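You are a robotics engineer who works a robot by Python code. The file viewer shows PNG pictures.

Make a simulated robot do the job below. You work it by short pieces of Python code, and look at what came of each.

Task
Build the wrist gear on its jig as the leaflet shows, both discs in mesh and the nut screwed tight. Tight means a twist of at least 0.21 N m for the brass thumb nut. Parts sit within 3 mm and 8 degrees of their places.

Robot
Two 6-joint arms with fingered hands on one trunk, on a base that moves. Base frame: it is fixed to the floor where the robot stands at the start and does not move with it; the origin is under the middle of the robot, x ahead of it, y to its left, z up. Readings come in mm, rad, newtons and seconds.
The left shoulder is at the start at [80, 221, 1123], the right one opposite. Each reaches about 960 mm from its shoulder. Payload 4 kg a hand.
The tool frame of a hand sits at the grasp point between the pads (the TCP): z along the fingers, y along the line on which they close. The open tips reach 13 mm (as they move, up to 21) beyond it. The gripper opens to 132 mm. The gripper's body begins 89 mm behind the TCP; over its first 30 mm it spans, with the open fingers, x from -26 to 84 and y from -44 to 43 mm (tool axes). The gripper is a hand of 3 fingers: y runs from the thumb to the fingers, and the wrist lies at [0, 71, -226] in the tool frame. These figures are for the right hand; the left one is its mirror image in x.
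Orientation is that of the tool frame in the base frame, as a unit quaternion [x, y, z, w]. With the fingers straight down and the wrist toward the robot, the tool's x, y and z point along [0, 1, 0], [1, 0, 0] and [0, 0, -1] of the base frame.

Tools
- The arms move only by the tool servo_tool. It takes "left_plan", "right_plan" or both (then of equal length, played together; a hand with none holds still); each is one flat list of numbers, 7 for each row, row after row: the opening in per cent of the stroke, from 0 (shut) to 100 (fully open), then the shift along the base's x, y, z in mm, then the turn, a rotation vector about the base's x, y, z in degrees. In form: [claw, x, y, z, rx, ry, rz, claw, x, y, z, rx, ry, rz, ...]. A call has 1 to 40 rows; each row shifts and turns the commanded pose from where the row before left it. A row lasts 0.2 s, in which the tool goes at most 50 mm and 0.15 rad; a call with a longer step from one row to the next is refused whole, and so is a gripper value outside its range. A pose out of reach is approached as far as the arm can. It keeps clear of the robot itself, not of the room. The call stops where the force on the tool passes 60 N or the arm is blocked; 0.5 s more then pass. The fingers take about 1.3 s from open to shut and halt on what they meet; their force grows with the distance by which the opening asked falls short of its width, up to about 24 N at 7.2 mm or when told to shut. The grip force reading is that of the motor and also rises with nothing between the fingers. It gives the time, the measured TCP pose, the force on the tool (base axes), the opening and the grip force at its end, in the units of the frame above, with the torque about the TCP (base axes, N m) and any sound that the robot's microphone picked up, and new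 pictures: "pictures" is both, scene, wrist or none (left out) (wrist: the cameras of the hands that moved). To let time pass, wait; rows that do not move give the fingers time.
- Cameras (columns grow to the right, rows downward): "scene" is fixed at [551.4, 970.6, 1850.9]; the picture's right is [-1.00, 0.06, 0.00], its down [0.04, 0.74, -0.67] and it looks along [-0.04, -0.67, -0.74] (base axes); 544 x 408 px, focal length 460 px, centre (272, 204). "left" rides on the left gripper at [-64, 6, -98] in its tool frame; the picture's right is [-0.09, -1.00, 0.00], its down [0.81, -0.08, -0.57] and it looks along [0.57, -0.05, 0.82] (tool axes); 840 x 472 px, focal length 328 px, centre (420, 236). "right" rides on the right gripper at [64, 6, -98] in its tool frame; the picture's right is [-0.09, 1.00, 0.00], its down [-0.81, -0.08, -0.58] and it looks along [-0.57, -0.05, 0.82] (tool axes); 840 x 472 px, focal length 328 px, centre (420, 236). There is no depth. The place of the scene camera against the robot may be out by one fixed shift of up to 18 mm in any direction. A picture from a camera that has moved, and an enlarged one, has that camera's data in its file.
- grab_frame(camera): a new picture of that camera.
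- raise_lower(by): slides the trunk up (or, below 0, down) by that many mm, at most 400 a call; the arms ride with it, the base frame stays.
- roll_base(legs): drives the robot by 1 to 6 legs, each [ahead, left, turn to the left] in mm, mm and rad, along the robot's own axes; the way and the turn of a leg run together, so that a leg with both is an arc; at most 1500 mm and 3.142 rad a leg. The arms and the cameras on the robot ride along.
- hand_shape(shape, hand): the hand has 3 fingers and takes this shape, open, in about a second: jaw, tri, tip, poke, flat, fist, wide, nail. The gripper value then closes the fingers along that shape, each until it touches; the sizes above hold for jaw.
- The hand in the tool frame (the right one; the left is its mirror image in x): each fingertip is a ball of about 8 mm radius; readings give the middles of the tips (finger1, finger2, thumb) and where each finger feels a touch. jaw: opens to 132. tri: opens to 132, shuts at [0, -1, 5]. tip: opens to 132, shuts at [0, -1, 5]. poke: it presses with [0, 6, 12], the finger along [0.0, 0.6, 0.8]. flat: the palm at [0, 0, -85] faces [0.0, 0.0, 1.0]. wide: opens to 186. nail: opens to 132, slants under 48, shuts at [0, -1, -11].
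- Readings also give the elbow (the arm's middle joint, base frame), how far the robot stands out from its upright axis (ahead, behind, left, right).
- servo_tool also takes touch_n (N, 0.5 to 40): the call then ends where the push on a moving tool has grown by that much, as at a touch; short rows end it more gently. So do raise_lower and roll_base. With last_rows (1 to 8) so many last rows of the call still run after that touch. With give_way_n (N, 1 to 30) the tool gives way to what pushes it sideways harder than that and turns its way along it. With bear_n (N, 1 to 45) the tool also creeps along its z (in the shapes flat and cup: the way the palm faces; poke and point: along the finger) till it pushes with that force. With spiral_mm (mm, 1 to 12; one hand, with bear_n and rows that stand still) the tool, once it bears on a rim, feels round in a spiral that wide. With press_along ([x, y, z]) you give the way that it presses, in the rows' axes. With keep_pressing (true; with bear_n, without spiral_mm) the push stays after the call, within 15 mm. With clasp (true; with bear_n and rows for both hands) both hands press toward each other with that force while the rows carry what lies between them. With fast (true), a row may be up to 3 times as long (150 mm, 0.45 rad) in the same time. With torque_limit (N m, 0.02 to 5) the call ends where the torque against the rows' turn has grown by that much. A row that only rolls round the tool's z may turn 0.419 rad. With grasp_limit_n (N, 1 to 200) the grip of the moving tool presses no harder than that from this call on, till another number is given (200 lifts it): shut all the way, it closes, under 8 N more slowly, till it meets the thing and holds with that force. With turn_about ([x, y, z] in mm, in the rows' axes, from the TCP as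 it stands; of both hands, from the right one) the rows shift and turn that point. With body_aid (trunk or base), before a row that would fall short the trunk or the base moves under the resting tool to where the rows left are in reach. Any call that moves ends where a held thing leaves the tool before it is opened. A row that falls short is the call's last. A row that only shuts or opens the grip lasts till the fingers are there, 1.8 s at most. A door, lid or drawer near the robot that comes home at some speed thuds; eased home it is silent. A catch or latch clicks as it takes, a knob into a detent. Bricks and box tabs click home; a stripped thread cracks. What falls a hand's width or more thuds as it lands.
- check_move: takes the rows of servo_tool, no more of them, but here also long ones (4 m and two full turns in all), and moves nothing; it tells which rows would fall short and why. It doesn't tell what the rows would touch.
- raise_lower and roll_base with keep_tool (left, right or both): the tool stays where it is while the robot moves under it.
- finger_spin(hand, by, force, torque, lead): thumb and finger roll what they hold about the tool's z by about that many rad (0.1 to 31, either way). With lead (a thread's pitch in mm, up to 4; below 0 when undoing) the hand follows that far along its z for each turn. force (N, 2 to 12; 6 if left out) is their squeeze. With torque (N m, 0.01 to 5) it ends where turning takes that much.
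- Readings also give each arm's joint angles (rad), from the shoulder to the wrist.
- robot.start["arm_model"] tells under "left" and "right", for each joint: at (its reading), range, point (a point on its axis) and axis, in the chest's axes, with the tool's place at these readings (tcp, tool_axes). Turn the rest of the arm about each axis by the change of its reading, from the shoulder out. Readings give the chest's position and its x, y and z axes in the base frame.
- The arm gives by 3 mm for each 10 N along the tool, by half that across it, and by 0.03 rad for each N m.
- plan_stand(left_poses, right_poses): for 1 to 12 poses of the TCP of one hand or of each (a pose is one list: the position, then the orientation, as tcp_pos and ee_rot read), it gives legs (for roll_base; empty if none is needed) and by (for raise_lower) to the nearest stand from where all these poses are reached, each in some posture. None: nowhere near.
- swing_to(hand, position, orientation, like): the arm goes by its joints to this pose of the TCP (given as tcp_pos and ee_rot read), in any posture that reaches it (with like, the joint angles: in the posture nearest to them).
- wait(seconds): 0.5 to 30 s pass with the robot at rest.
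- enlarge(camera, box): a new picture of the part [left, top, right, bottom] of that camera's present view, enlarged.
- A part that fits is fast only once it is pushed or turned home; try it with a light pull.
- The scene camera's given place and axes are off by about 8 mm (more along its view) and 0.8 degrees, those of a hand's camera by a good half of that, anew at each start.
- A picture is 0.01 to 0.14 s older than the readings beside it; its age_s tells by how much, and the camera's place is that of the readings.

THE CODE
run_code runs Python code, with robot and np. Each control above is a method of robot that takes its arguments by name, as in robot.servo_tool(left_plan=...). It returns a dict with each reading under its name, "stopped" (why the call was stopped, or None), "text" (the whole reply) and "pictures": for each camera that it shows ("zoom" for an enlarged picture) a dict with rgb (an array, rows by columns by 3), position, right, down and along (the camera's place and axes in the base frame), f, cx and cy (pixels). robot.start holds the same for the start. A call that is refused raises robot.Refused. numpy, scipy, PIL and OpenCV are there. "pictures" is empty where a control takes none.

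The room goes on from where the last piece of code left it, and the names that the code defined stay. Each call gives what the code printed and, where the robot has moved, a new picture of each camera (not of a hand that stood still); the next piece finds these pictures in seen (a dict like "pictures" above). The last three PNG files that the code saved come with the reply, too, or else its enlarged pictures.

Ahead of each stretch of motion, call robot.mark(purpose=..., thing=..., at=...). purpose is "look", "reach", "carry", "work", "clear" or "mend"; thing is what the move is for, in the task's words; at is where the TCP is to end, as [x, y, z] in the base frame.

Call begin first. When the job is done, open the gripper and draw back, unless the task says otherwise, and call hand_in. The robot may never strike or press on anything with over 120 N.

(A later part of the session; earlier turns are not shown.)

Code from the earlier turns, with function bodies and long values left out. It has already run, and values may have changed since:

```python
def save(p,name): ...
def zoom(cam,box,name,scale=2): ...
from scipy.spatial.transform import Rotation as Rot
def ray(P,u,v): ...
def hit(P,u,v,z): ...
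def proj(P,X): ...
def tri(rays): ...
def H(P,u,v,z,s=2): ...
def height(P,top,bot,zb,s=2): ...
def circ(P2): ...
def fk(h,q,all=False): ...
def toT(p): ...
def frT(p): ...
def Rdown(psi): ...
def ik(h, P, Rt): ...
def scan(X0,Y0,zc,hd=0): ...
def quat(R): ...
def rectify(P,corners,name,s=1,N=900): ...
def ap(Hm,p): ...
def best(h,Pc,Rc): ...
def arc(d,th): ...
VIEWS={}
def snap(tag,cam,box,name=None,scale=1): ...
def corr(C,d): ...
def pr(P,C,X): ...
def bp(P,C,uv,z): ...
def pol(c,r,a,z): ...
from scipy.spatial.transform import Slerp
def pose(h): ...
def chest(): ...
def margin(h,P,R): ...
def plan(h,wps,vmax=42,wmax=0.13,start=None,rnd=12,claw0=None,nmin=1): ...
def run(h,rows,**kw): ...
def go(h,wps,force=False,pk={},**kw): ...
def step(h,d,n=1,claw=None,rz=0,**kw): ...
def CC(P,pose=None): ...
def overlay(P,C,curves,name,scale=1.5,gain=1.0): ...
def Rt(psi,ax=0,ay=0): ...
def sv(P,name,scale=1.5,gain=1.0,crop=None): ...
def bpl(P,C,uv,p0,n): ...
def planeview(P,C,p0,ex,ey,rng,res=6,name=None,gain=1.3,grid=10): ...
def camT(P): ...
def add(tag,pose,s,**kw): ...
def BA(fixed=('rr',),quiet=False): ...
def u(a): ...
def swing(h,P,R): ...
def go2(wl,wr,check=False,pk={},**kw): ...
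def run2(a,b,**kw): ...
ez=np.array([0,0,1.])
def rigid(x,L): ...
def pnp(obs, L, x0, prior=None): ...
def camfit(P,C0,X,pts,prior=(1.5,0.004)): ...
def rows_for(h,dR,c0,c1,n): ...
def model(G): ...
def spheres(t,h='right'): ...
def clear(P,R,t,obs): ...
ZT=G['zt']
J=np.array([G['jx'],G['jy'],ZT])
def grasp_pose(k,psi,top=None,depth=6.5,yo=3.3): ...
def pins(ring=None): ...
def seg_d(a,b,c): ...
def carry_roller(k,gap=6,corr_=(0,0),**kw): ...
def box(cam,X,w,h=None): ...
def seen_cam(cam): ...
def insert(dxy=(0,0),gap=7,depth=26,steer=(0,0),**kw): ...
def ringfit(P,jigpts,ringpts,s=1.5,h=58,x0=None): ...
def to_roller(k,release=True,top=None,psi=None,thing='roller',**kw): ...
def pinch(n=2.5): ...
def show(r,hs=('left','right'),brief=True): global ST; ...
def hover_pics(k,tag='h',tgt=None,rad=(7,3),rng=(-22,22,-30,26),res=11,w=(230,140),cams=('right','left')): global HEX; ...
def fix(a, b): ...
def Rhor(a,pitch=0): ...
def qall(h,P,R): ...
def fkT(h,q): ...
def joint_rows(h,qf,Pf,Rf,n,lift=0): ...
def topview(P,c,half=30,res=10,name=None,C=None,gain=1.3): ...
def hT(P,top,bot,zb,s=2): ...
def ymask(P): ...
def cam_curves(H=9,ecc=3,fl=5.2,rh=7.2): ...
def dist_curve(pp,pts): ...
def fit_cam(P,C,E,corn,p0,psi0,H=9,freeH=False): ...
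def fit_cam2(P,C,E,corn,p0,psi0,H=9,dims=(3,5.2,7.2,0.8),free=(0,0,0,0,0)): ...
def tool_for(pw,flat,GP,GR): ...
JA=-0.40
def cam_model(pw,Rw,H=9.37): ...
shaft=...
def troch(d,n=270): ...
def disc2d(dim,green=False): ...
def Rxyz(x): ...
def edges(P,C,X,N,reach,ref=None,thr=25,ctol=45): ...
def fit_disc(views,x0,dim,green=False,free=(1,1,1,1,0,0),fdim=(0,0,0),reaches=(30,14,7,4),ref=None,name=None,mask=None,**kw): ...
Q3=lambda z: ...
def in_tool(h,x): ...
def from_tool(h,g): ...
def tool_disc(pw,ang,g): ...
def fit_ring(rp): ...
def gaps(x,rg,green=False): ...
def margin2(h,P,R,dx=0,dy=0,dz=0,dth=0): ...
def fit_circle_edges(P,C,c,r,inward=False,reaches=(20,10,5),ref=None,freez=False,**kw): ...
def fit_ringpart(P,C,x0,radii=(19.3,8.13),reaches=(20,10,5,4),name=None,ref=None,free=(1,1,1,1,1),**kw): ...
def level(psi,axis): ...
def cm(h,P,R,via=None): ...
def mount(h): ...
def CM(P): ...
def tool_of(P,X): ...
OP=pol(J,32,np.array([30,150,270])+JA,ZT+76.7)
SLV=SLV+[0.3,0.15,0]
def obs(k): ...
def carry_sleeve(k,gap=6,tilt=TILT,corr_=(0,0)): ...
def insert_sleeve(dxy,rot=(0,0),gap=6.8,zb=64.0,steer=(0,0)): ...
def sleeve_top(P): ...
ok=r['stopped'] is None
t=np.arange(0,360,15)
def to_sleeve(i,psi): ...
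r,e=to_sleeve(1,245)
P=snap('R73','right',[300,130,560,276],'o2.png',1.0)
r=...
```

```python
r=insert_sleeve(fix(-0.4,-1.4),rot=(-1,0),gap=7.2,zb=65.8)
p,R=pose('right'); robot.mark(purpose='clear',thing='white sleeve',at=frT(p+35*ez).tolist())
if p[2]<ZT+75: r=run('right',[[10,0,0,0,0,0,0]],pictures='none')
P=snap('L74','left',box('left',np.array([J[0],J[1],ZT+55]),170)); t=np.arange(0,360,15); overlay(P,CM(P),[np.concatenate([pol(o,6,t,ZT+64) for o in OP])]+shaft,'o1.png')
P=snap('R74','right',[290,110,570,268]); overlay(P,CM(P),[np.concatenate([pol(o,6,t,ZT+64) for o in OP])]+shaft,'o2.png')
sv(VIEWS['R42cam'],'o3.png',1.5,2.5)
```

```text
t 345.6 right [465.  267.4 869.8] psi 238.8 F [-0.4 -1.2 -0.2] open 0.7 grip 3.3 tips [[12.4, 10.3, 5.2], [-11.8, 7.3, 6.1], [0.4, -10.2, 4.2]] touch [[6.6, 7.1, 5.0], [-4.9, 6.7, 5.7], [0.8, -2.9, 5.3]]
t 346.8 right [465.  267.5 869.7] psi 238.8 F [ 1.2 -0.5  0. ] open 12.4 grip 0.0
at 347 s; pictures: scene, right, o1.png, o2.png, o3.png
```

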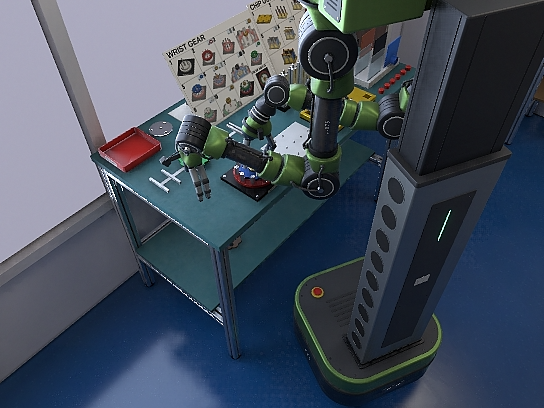

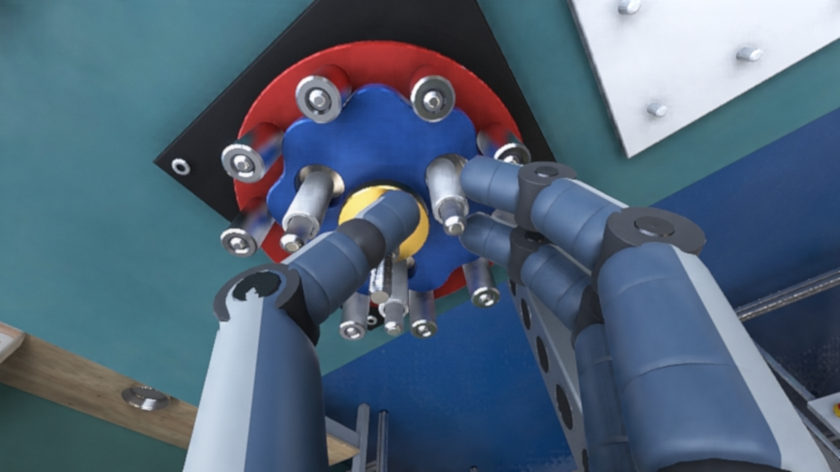

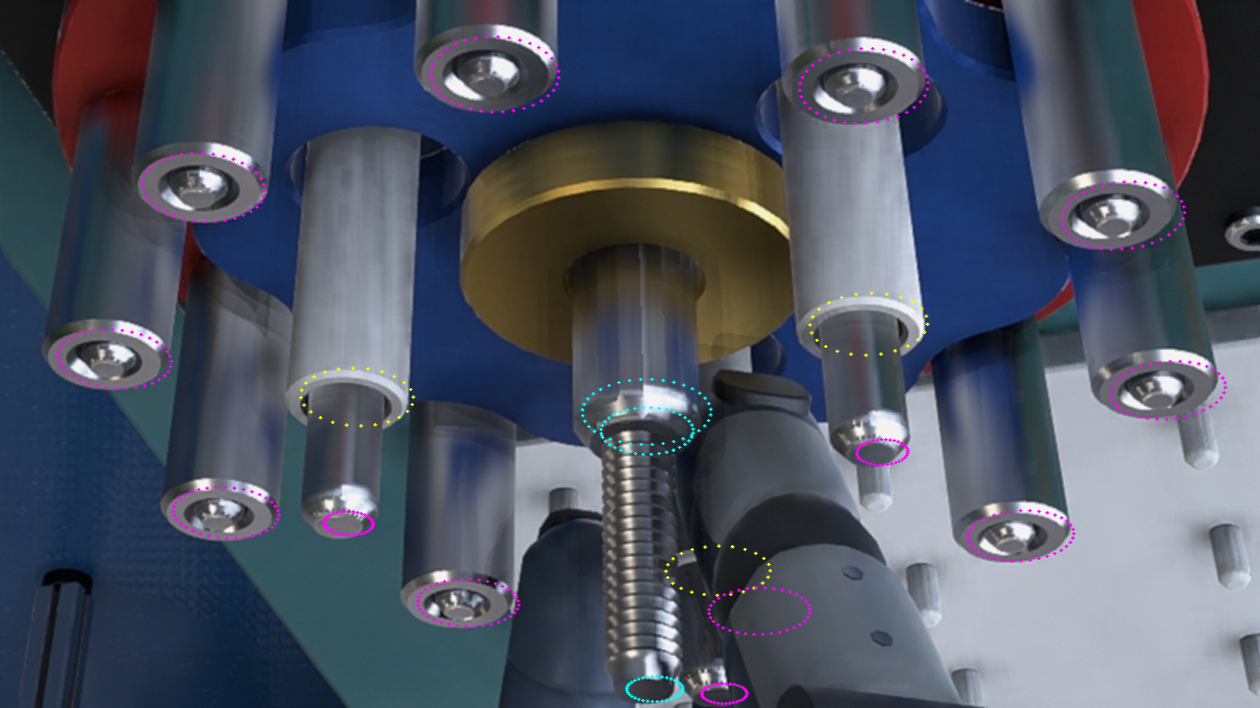

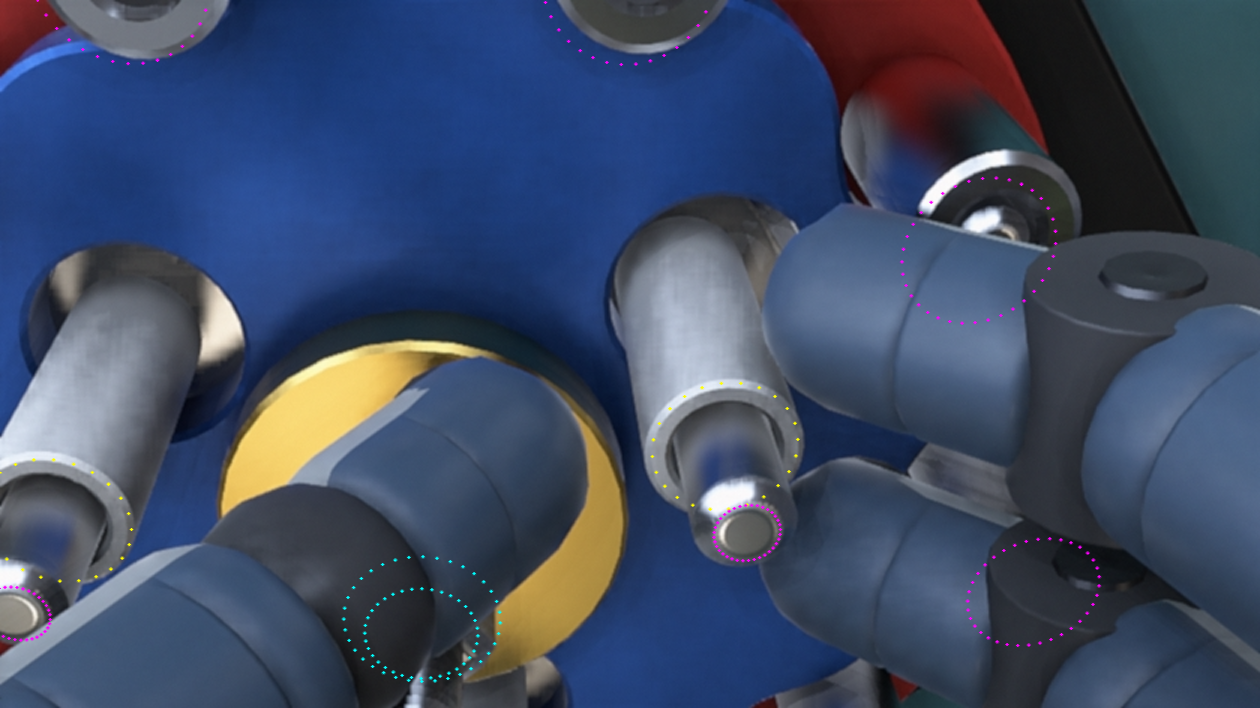

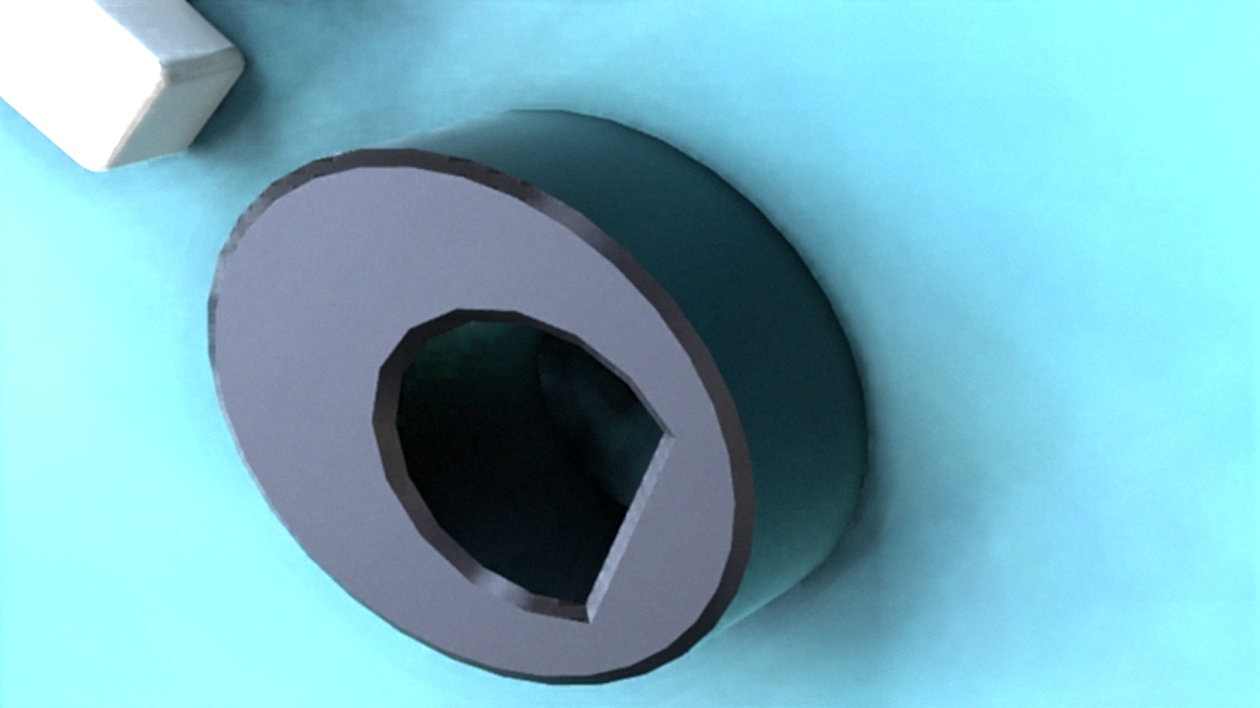

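```python
P=VIEWS['R42cam']
E={'top':[(400,167),(310,181),(250,225),(222,280),(217,350),(490,190),(570,235),(650,310),(700,385),(733,480),(725,570),(690,635),(620,673),(540,672),(440,640),(350,580),(280,510)],
'wall':[(400,149),(490,168),(580,215),(660,288),(720,370),(752,480),(742,580)],
'bot':[(560,111),(660,142),(760,215),(830,305),(866,410),(858,510)],
'htop':[(458,309),(410,330),(381,370),(373,420),(386,478),(417,535),(466,582),(525,611),(518,312),(576,336),(630,380)]}
corn=np.array([(674,435),(588,622)])/1.5
cw=bp(P,CM(P),corn,ZT+17); hc=bp(P,CM(P),np.array([(520,465)])/1.5,ZT+17)[0]; f0=np.degrees(np.arctan2(*(cw.mean(0)-hc)[1::-1])); print(hc,f0)
pk,Rk,cv,cn=fit_cam2(P,CM(P),E,corn,hc,f0,H=17,dims=(-3,5.34,7.47,0.8),free=(1,1,0,0,0))
overlay(P,CM(P),[v[::6] for v in cv.values()]+[cn],'o1.png',gain=2.2)
Pc=VIEWS['L49cam']; cw2=bp(Pc,CM(Pc),np.array([(362,375),(459,421)])/1.5,pk[2]); print(cw2,cn, np.degrees(np.arctan2(*(cw2[1]-cw2[0])[1::-1]))-90)
for ps in range(180,330,10): print(ps,round(float(margin('right',[605,157,ZT+16],Rt(ps))[1]),2),round(float(margin('left',[605,157,ZT+16],Rt(ps-120))[1]),2),end=' | ')
```

```text
[601.27 155.73 816.37] -165.82311619895918
rms 1.43 p [600.45 154.86 817.33] dims [16.97 -2.95  5.34  7.47  0.8 ] axis [0.01 0.02 1.  ] flat dir 191.22607773949738
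[[594.34 159.24 817.33]
 [597.01 146.65 817.33]] [[593.98 160.01 817.3 ]
 [596.44 147.62 817.56]] -168.04797068197803
180 0.33 0.13 | 190 0.08 0.23 | 200 -0.11 0.33 | 210 0.15 0.44 | 220 0.39 0.54 | 230 0.62 0.64 | 240 0.83 0.61 | 250 0.75 0.42 | 260 0.65 0.22 | 270 0.51 -0.0 | 280 -1.0 -0.05 | 290 -1.0 0.17 | 300 -1.0 0.38 | 310 -1.0 0.57 | 320 -1.0 0.66 |
at 347 s; pictures: o1.png
```

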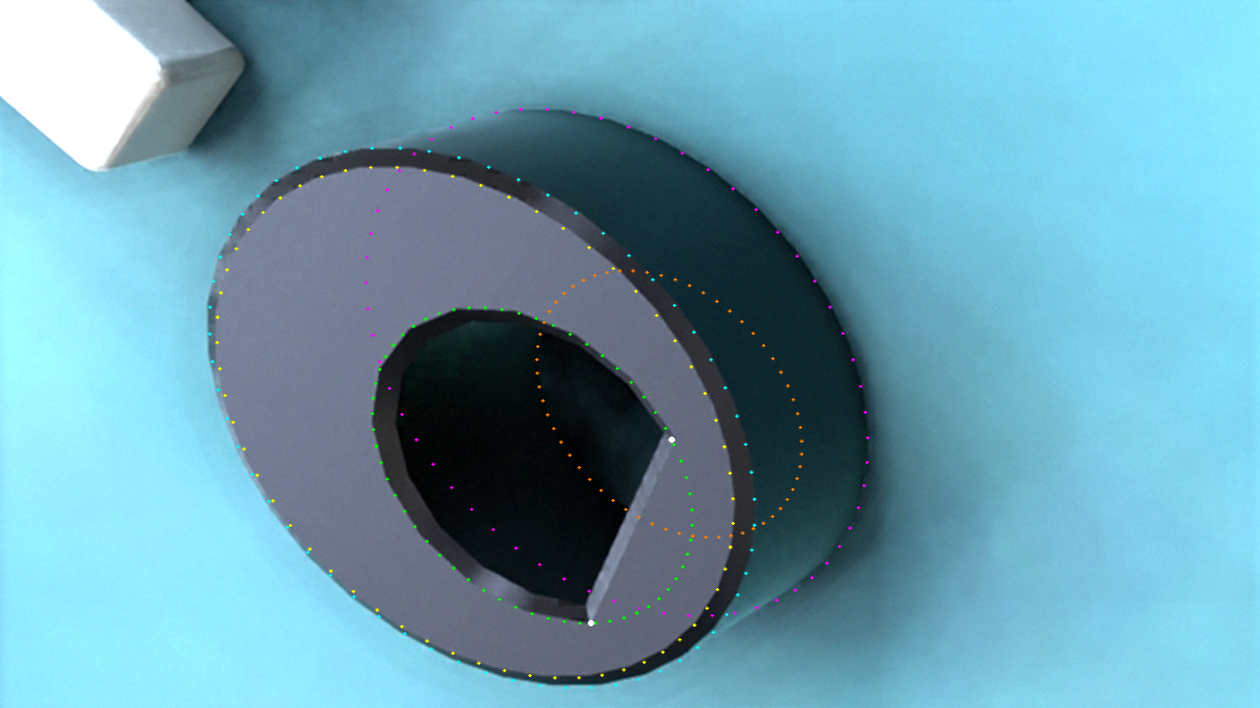

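```python
def sph(tf,tt,sl_f=24,sl_t=28):
    S_=[]
    for x_,y0,sg,sl,z0 in ((0,tt,-1,sl_t,4.2),(12,tf,1,sl_f,5.0),(-12,tf,1,sl_f,5.0)):
        d=np.array([0,sg*np.sin(np.radians(sl)),-np.cos(np.radians(sl))]); p0=np.array([x_,sg*y0,z0]); p1=p0+22*d; d2=np.array([0,sg*np.sin(np.radians(sl+12)),-np.cos(np.radians(sl+12))])
        for s in np.linspace(0,22,12): S_.append([*(p0+s*d),7.8+s*0.02])
        for s in np.linspace(3,30,10): S_.append([*(p1+s*d2),8.6])
        al=np.radians(35-sl)
        for xx in (-3.5,0,3.5): S_.append([x_+xx,sg*(y0+9.5*np.sin(al)),z0+9.5*np.cos(al),1.5])
    return np.array(S_)
def clr(S_,P,R,O):
    X=P+S_[:,:3]@R.T; O=np.array(O); dr=np.linalg.norm(X[:,None,:2]-O[None,:,:2],axis=2)-O[None,:,2]; dz=X[:,None,2]-O[None,:,3]
    return (np.where((dr>0)&(dz>0),np.hypot(dr,dz),np.maximum(dr,dz))-S_[:,3:4]).min()
O=[[*p_[:2],7,ZT+58] for p_ in pins()]+[[*o[:2],4,ZT+75.2] for o in OP]+[[*o[:2],2.6,ZT+76.7] for o in OP]+[[*o[:2],6.4,ZT+64] for o in OP]+[[J[0],J[1],20,ZT+47.2]]
cK=np.array(J[:2])+3*u(90+JA)[:2]
for ps in range(255,320,5):
    R=Rt(ps,-1); out=[]
    for S_ in (sph(19,20.5),sph(23,24.5,20,24)):
        zs=[z for z in np.arange(95,55,-0.5) if clr(S_,np.array([*cK,ZT+z])-R@[0,1.2,4.6],R,O)<-0.4]; out.append(zs[0]+0.5 if zs else 55)
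    print(ps,out,round(float(margin('right',[*cK,ZT+85],R)[1]),2),round(float(margin('right',[*cK,ZT+118],R)[1]),2),'pick',ps-78,round(float(margin('right',[603.4,155.5,ZT+18],Rt(ps-78))[1]),2),round(float(margin('right',[603.4,155.5,ZT+60],Rt(ps-78))[1]),2))
```

```text
255 [np.float64(65.5), np.float64(73.5)] 0.6 0.56 pick 177 0.4 0.35
260 [np.float64(61.0), np.float64(68.0)] 0.63 0.56 pick 182 0.28 0.24
265 [np.float64(58.0), np.float64(59.5)] 0.59 0.52 pick 187 0.16 0.13
270 [np.float64(58.0), 55] 0.55 0.48 pick 192 0.03 0.01
275 [np.float64(58.0), np.float64(61.0)] 0.51 0.44 pick 197 -0.1 -0.1
280 [np.float64(62.0), np.float64(69.0)] 0.47 0.4 pick 202 -0.06 -0.06
285 [np.float64(66.0), np.float64(74.5)] 0.42 0.35 pick 207 0.07 0.05
290 [np.float64(69.0), np.float64(78.0)] 0.38 0.31 pick 212 0.2 0.16
295 [np.float64(71.0), np.float64(79.5)] 0.33 0.27 pick 217 0.32 0.27
300 [np.float64(71.5), np.float64(79.5)] 0.29 0.22 pick 222 0.43 0.38
305 [np.float64(70.5), np.float64(78.5)] 0.24 0.18 pick 227 0.55 0.49
310 [np.float64(66.0), np.float64(73.5)] 0.2 0.13 pick 232 0.65 0.59
315 [np.float64(73.0), np.float64(78.5)] 0.16 0.09 pick 237 0.76 0.69
at 347 s; pictures: none, as the robot has not moved
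```

```python
for ps in (306,308,309,310,311,312,313):
    R=Rt(ps,-1); print(ps,[round(clr(sph(19,20.5),np.array([*cK,ZT+z])-R@[0,1.2,4.6],R,O),1) for z in (74,72,70,68,66)],[round(clr(sph(21.5,23,22,26),np.array([*cK,ZT+z])-R@[0,1.2,4.6],R,O),1) for z in (74,72,70,68,66)])
KC=pk+3*u(11.4); psk=310.5-78.2; Rk_=Rt(psk,-1); Pk=np.array([*KC[:2],ZT+17+18])-Rk_@[0,1.0,4.6]
p,R=pose('right')
rows,m=plan('right',[(np.array([*p[:2],ZT+106]),None,10,16),(np.array([p[0]+22,p[1]-16,ZT+112]),None,12,28),(np.array([570,178,ZT+88]),Rk_,27,36),(Pk+[0,0,14],Rk_,28,22),(Pk,Rk_,28,10)]); t_=robot.check_move(right_plan=rows.ravel().tolist())['text']; print(m,t_[:100]); assert m>0.02 and t_.startswith('every')
robot.mark(purpose='reach',thing='black cam',at=frT(Pk-[0,0,22]).tolist())
r=run('right',rows); print(r['right_fingertips'])
P=snap('R75','right',[300,100,560,246]); 
def cam_model2(pw,Rw,H=17,ecc=-3):
    cv,cn=cam_curves(H,ecc,5.34,7.47); return [v[::6]@Rw.T+pw for v in list(cv.values())[:4]]+[cn@Rw.T+pw]
overlay(P,CM(P),cam_model2(np.array([*pk[:2],ZT+17]),Rot.from_euler('z',191.4-90,degrees=True).as_matrix()),'o1.png',gain=1.8)
```

```text
306 [np.float64(0.9), np.float64(0.3), np.float64(-0.3), np.float64(-0.8), np.float64(-1.4)] [np.float64(-0.6), np.float64(-1.0), np.float64(-1.5), np.float64(-1.9), np.float64(-2.2)]
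308 [np.float64(1.1), np.float64(0.5), np.float64(0.0), np.float64(-0.5), np.float64(-0.9)] [np.float64(-0.2), np.float64(-0.6), np.float64(-1.0), np.float64(-1.3), np.float64(-1.8)]
309 [np.float64(1.2), np.float64(0.7), np.float64(0.2), np.float64(-0.2), np.float64(-0.6)] [np.float64(0.0), np.float64(-0.4), np.float64(-0.7), np.float64(-1.0), np.float64(-1.6)]
310 [np.float64(1.4), np.float64(0.9), np.float64(0.4), np.float64(0.0), np.float64(-0.4)] [np.float64(0.3), np.float64(-0.1), np.float64(-0.4), np.float64(-0.7), np.float64(-1.5)]
311 [np.float64(1.4), np.float64(1.0), np.float64(0.6), np.float64(0.3), np.float64(-0.2)] [np.float64(0.5), np.float64(0.2), np.float64(-0.1), np.float64(-0.4), np.float64(-1.3)]
312 [np.float64(1.0), np.float64(0.6), np.float64(0.3), np.float64(-0.0), np.float64(-0.5)] [np.float64(0.3), np.float64(0.0), np.float64(-0.1), np.float64(-0.6), np.float64(-1.5)]
313 [np.float64(0.6), np.float64(0.2), np.float64(-0.2), np.float64(-0.5), np.float64(-0.8)] [np.float64(-0.1), np.float64(-0.4), np.float64(-0.6), np.float64(-0.9), np.float64(-1.9)]
0.32509232128509424 every row is in reach
right fingertips at the last pose, as now bent (base frame): [[532.0, -316.0, 
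t 349.6 right [602.9 155.6 838.4] psi 232.5 F [-0.4  0.3 -0.6] open 34.3 grip 0.0
[[12.9, 26.0, 6.0], [-12.3, 27.4, 5.6], [-0.4, -27.1, 5.2]]
at 350 s; pictures: scene, right, o1.png
```

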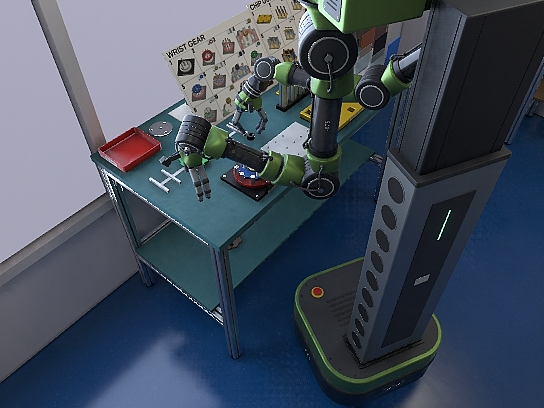

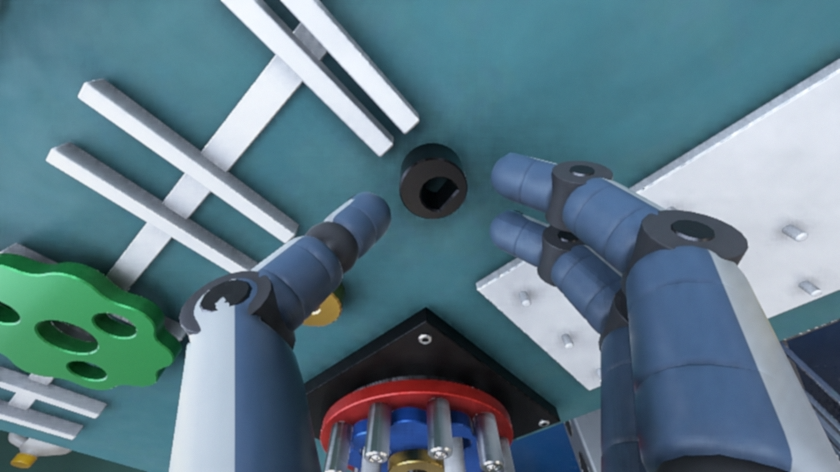

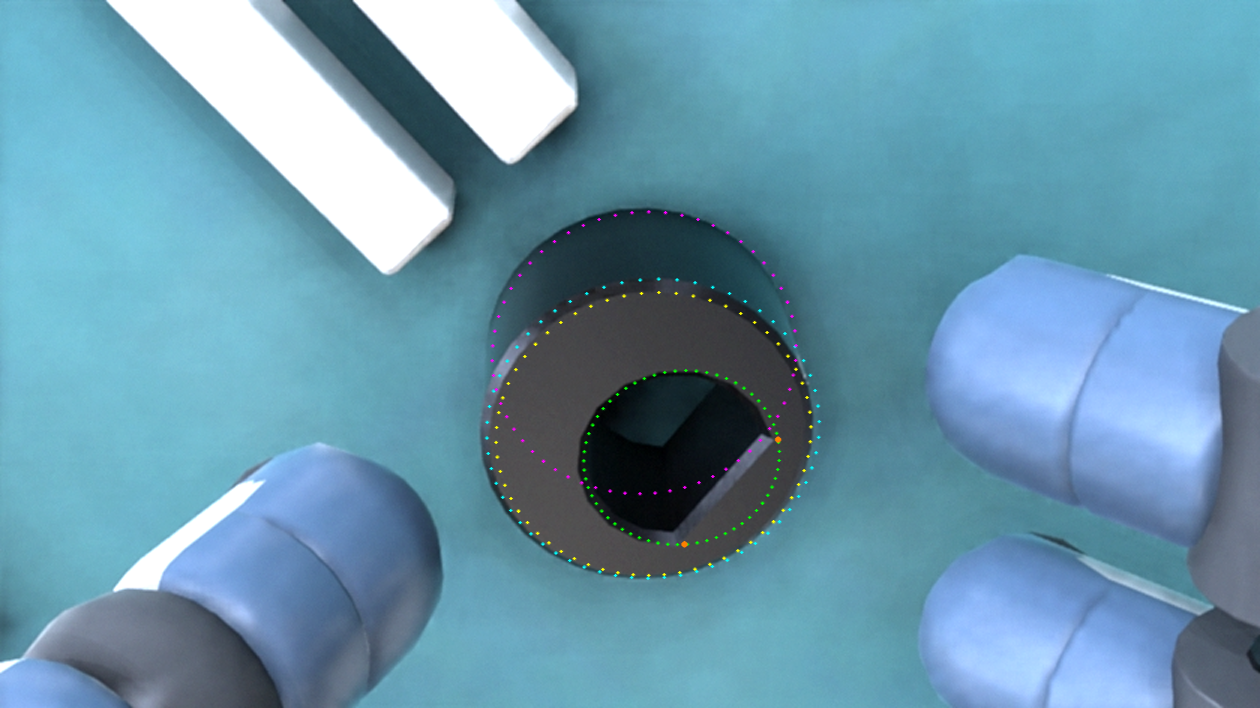

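```python
KC=KC+0.4*u(52); Rk_=Rt(232.8,-1); Pk=np.array([*KC[:2],ZT+12.8])-Rk_@[0,1.0,5.2]
r=go('right',[(Pk+[0,0,7],Rk_,27,10),(Pk,Rk_,26,5)],pictures='none'); print(pose('right')[0]-Pk)
r=run('right',[[0,0,0,0,0,0,0]],grasp_limit_n=9,pictures='none')
robot.mark(purpose='carry',thing='black cam',at=frT([*cK,ZT+76]).tolist())
r=run('right',[[0,0,0,z,0,0,0] for z in (4,8,10)])
P=snap('R76','right',[340,140,540,252]); sv(P,'o1.png',1.5,2.2)
```

```text
t 350.8 right [604.  156.5 817.2] psi 232.5 F [-0.7  0.3  0.1] open 32.6 grip 0.1
[-0.28 -0.17 -0.15]
t 351.8 right [604.3 156.  817.7] psi 232.6 F [-0.  -1.1  0.1] open 19.4 grip 8.8 tips [[12.8, 18.0, 5.6], [-12.2, 17.8, 5.9], [0.4, -17.9, 4.6]] touch [[7.4, 13.3, 4.2], [-8.8, 13.1, 5.6], [-1.3, -12.2, 4.2]]
t 353.0 right [603.8 157.4 839.5] psi 232.5 F [ 0.6 -0.2  0.1] open 19.0 grip 9.1 tips [[12.8, 18.0, 5.6], [-12.2, 17.8, 5.9], [0.4, -17.9, 4.6]] touch [[8.7, 13.1, 5.2], [-8.6, 12.4, 5.8], [-0.8, -12.1, 4.1]]
at 353 s; pictures: scene, right, o1.png
```

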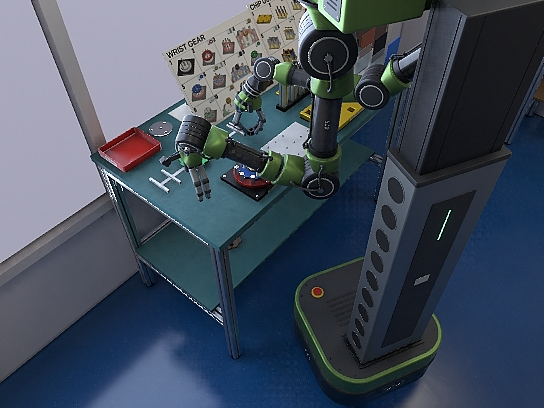

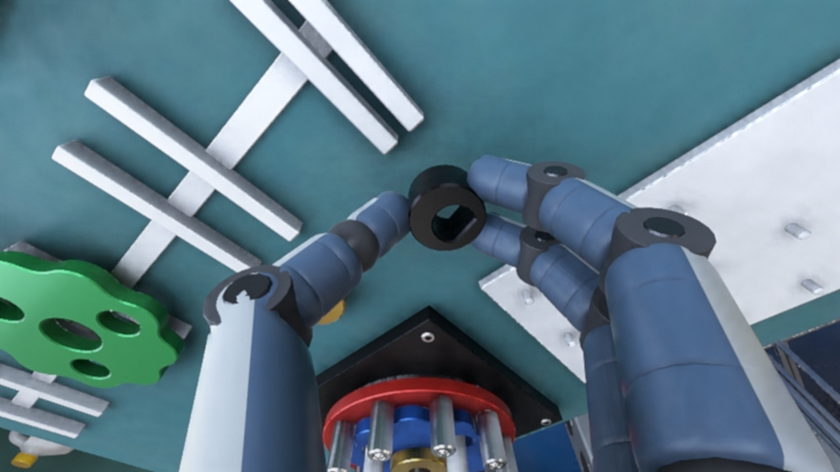

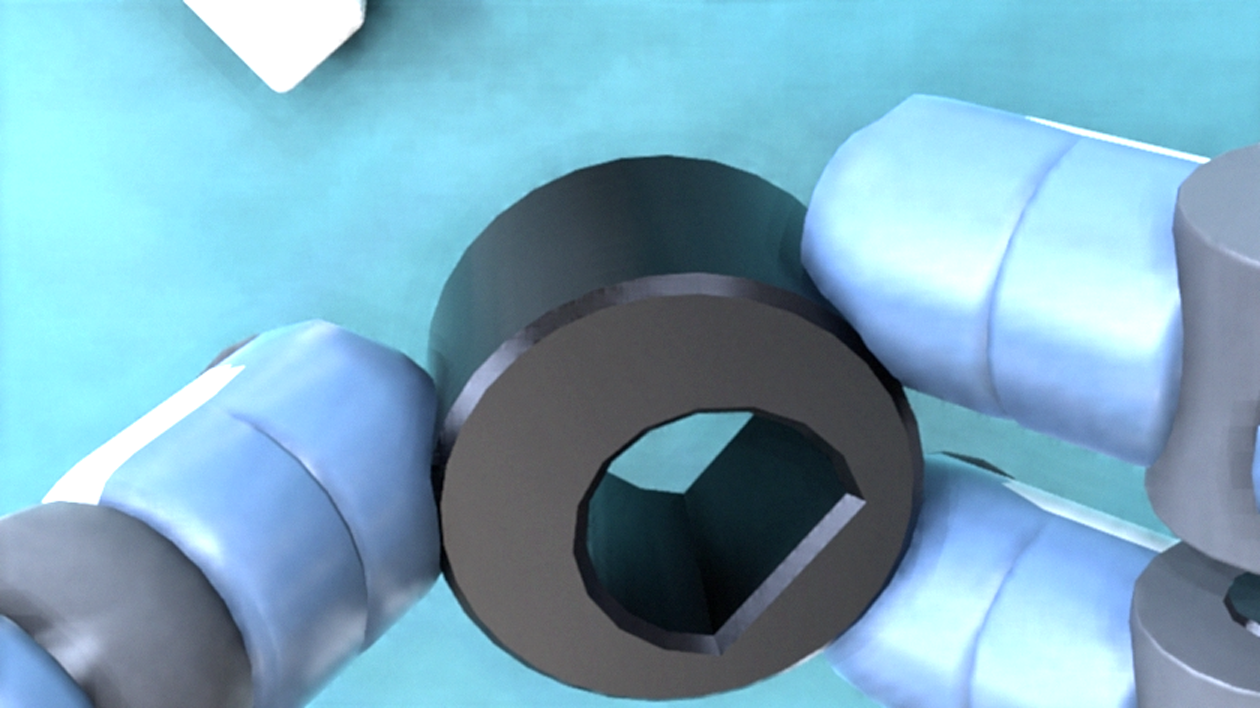

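```python
P=VIEWS['R76']
E={'top':[(695,294),(610,307),(540,341),(480,397),(447,463),(441,520),(760,302),(830,335),(885,390),(912,460),(908,525),(480,618),(540,668),(650,697),(760,683)],
'wall':[(695,272),(610,285),(540,318),(480,370),(760,281)],
'bot':[(665,155),(590,166),(520,200),(465,252),(434,320),(740,169),(790,195)],
'htop':[(697,409),(645,428),(603,463),(578,510),(574,553),(590,598),(622,630),(670,652),(752,408),(803,424),(842,456)]}
corn=np.array([(866,502),(720,654)])/1.5
Pt,Rtl=pose('right'); pk2,Rk2,cv,cn=fit_cam2(P,CM(P),E,corn,Pt+[-3,-1,0],191.5,H=17,dims=(-3,5.34,7.47,0.8))
GKp=Rtl.T@(pk2-Pt); GKR=Rtl.T@Rk2; print(GKp,GKR.round(3))
Pf,Rf=tool_for([J[0],J[1]-0.8,ZT+88.6+17+4],270+JA,GKp,GKR); print(Pf,np.degrees(np.arctan2(Rf[1,1],Rf[0,1]))%360,margin('right',Pf,Rf)[1])
Rm=Rot.from_matrix([Rtl,Rf]); Rmid=Slerp([0,1],Rm)([0.45]).as_matrix()[0]
rows,m=plan('right',[(Pt+[-14,14,42],None,0,24),(np.array([530,232,ZT+114]),Rmid,0,32),(Pf+[6,-5,7],Rf,0,24),(Pf+[0,0,4],Rf,0,10),(Pf,Rf,0,8)]); t_=robot.check_move(right_plan=rows.ravel().tolist())['text']; print(m,t_[:200]); assert m>0.02 and t_.startswith('every')
r=run('right',rows)
def cam_views(tag):
    Pt,Rtl=pose('right'); pw=Pt+Rtl@GKp; Rw=Rtl@GKR; print(pw-J,Rw[:,2].round(3),np.degrees(np.arctan2(Rw[1,1],Rw[0,1]))%360)
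    P=snap('R'+tag,'right',[310,110,570,256]); overlay(P,CM(P),shaft+cam_model2(pw,Rw),'o1.png',gain=1.3)
    P=snap('L'+tag,'left',box('left',np.array([J[0],J[1],pw[2]-17]),130)); overlay(P,CM(P),shaft+cam_model2(pw,Rw),'o2.png',gain=1.3)
cam_views('77')
```

```text
rms 0.82 p [599.23 154.17 839.79] dims [17.   -3.    5.34  7.47  0.8 ] axis [-0.01 -0.02  1.  ] flat dir 191.42417727363124
[-1.68  5.35 -0.18] [[-0.75 -0.66  0.  ]
 [-0.66  0.75  0.04]
 [-0.03  0.03 -1.  ]]
[460.62 299.09 908.57] 310.7032846611856 0.1449060584553905
0.13578454247673633 every row is in reach
right fingertips at the last pose, as now bent (base frame): [[551.0, -119.0, 904.0], [527.0, -118.0, 903.0], [541.0, -83.0, 904.0]]
t 356.5 right [461.9 298.8 908.6] psi 310.8 F [ 0.5 -0.8 -1.2] open 19.0 grip 9.2 tips [[12.8, 18.0, 5.6], [-12.2, 17.8, 5.9], [0.4, -17.9, 4.6]] touch [[8.3, 13.1, 5.3], [-8.6, 13.2, 5.3], [-1.3, -12.2, 4.5]]
[  1.25  -1.07 109.62] [0.01 0.   1.  ] 269.70665273327324
at 357 s; pictures: scene, right, o1.png, o2.png
```

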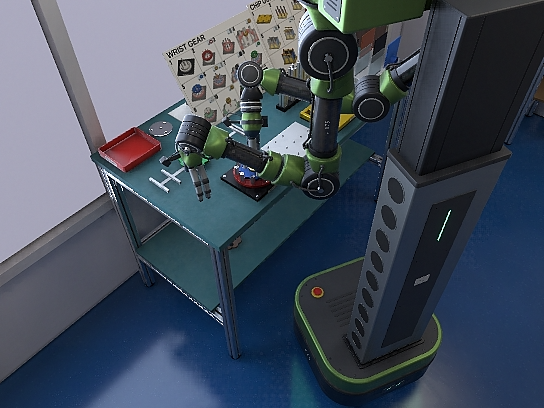

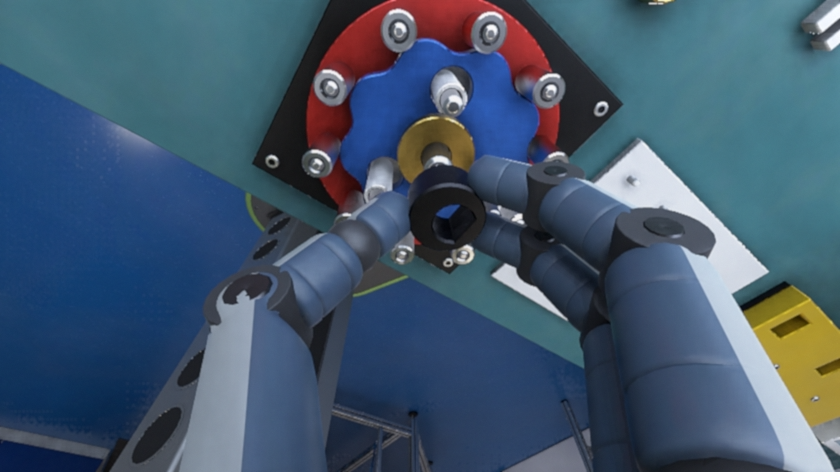

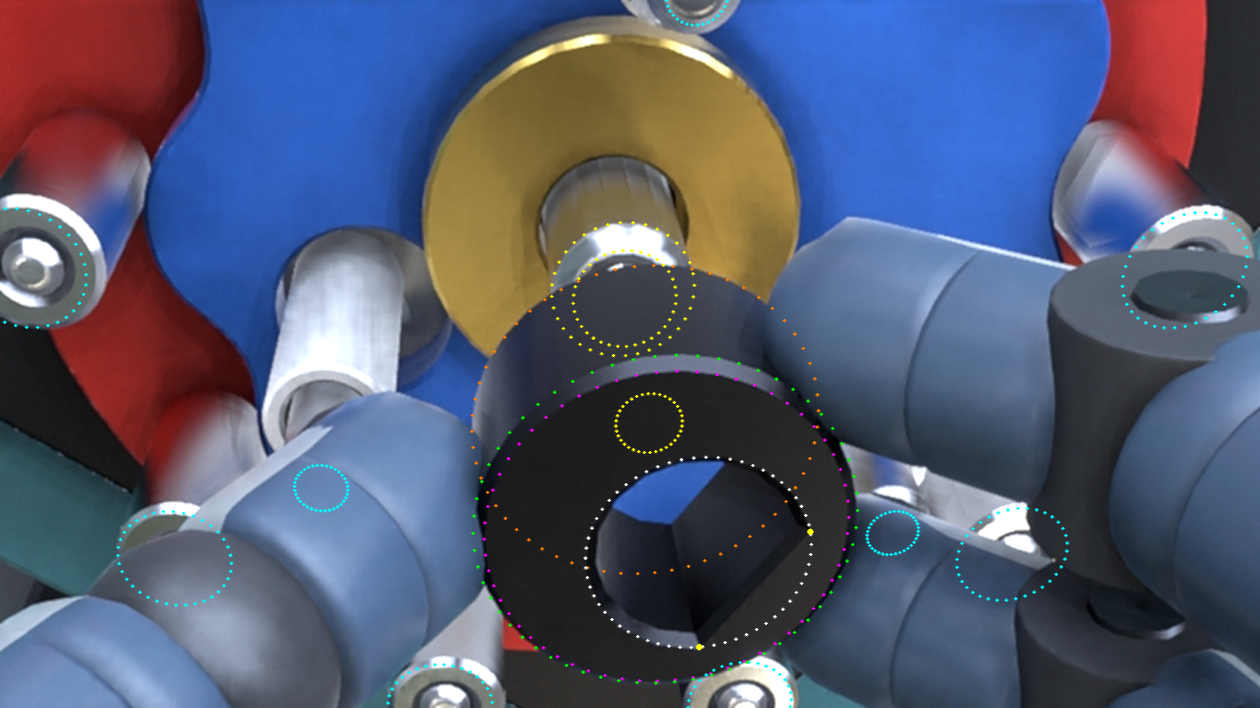

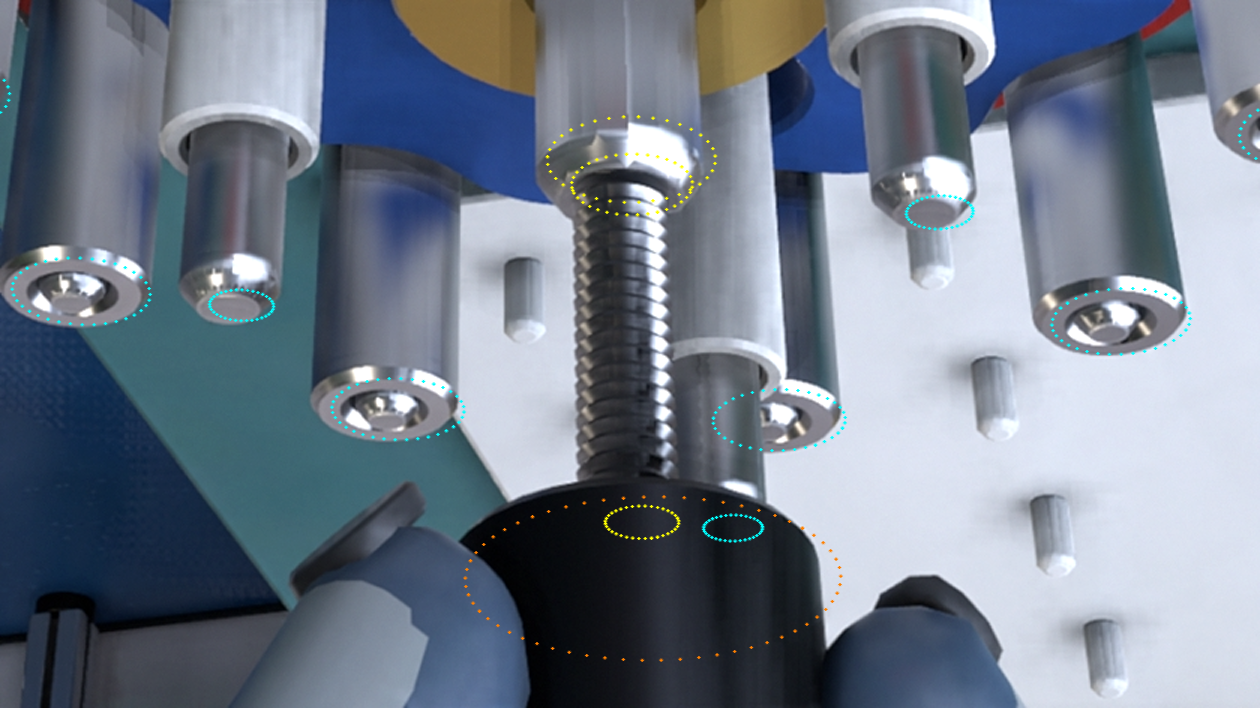

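```python
rows=[[0,*frT([-0.8,0.2,-2]),0,0,0],[0,0,0,-3,0,0,0],[0,0,0,-4,0,0,0],[0,0,0,-5,0,0,0],[0,*frT([0,0.3,-5]),0,0,0],[0,*frT([0,0.3,-4]),0,0,0],[0,0,0,-2,0,0,0]]
r=run('right',rows,touch_n=3); cam_views('78')
```

```text
t 358.3 right [460.7 298.8 883.6] psi 310.8 F [ 0.6 -0.9 -1. ] open 18.8 grip 9.2 tips [[12.8, 18.0, 5.6], [-12.2, 17.8, 5.9], [0.4, -17.9, 4.6]] touch [[8.1, 13.1, 5.6], [-9.2, 12.6, 4.9], [0.0, -11.7, 4.1]]
[ 0.05 -1.11 84.63] [0. 0. 1.] 269.7068134663007
at 358 s; pictures: scene, right, o1.png, o2.png
```

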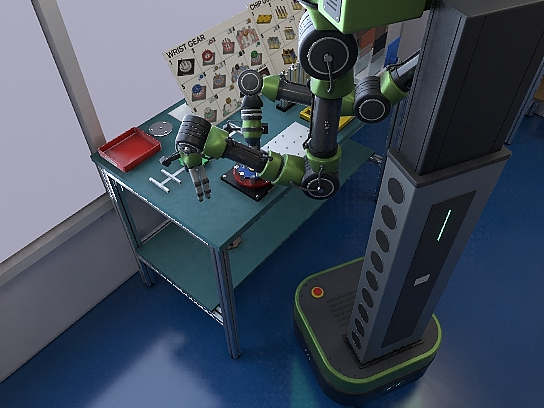

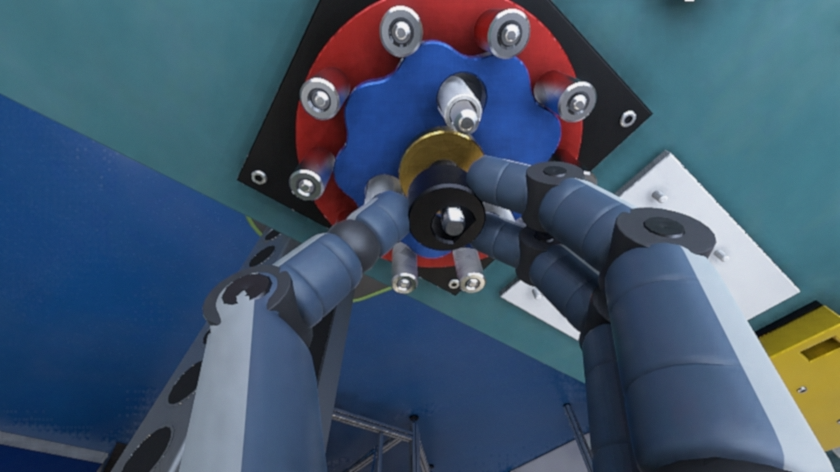

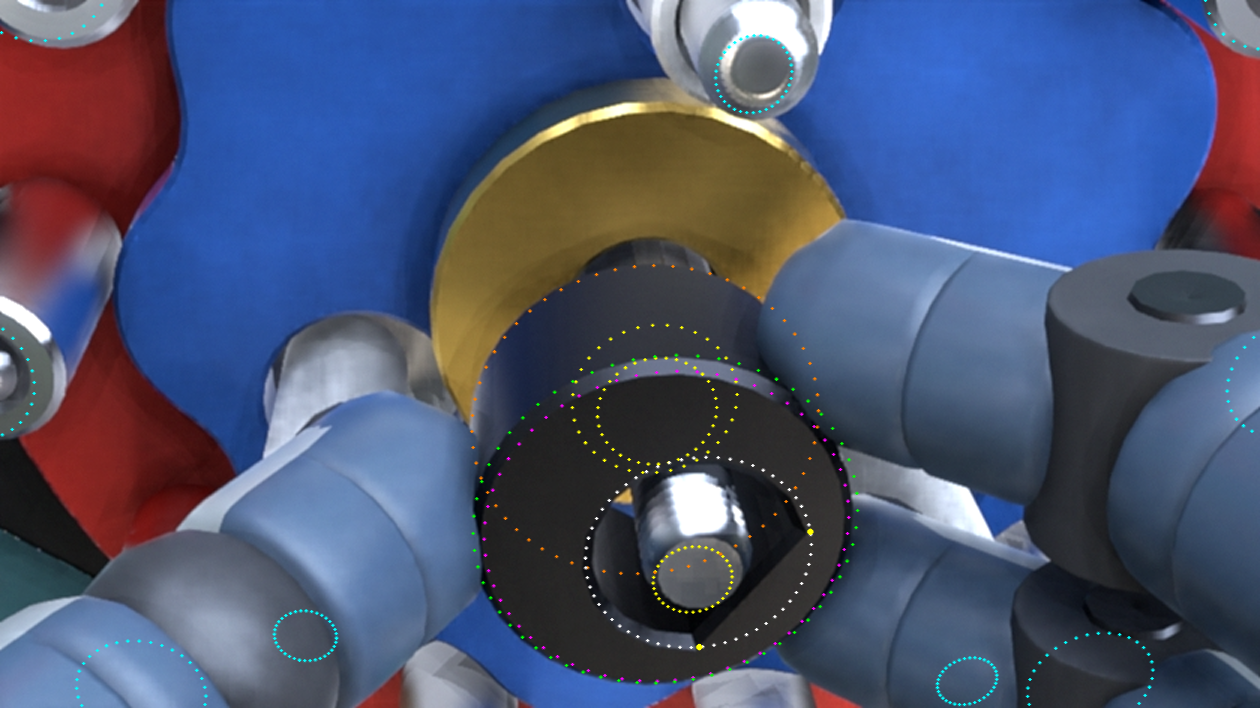

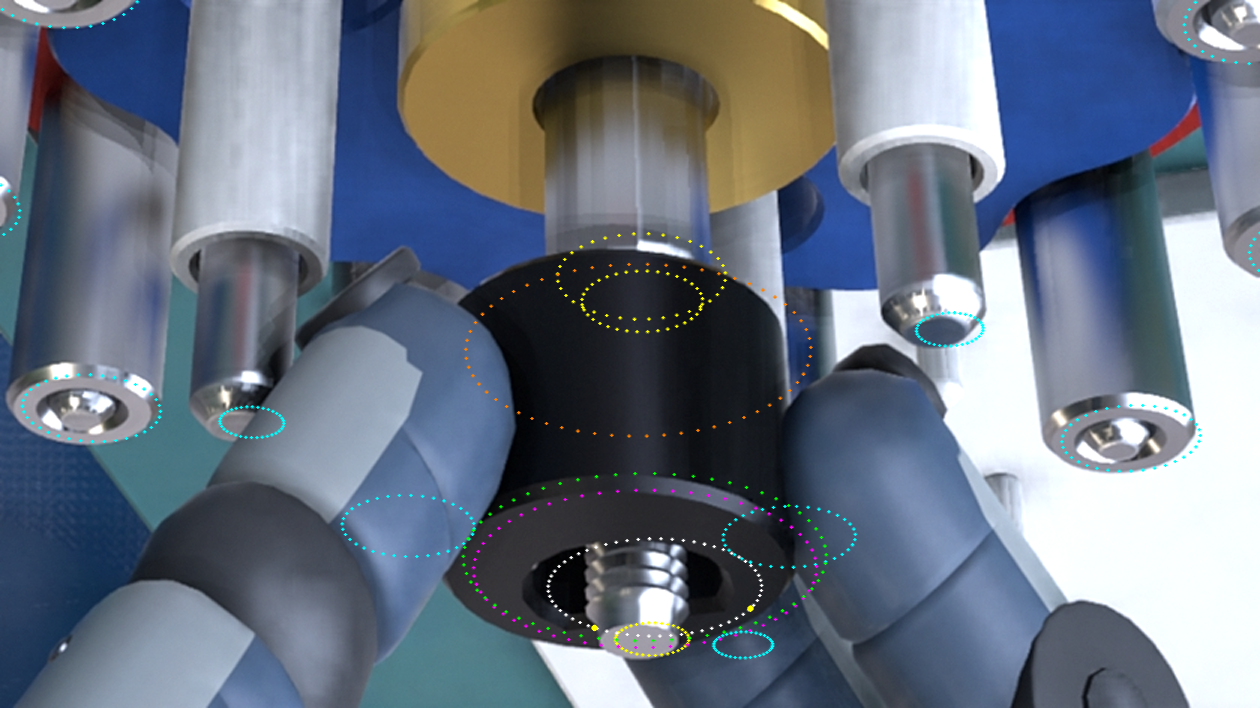

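```python
rows=[[0,*frT([0.6,0.75,-2]),0,0,0]]+[[0,0,0,-z,0,0,0] for z in (1.5,1.5,2,2,2)]
r=run('right',rows,touch_n=3); cam_views('79')
```

```text
t 359.9 right [461.3 300.5 872.5] psi 310.9 F [ 0.   0.1 -1.6] open 18.8 grip 8.6 tips [[12.8, 18.0, 5.6], [-12.2, 17.8, 5.9], [0.4, -17.9, 4.6]] touch [[7.8, 13.1, 5.0], [-8.4, 12.7, 5.5], [-0.7, -12.7, 4.8]]
[ 0.74  0.64 73.53] [0. 0. 1.] 269.82351130755774
at 360 s; pictures: scene, right, o1.png, o2.png
```

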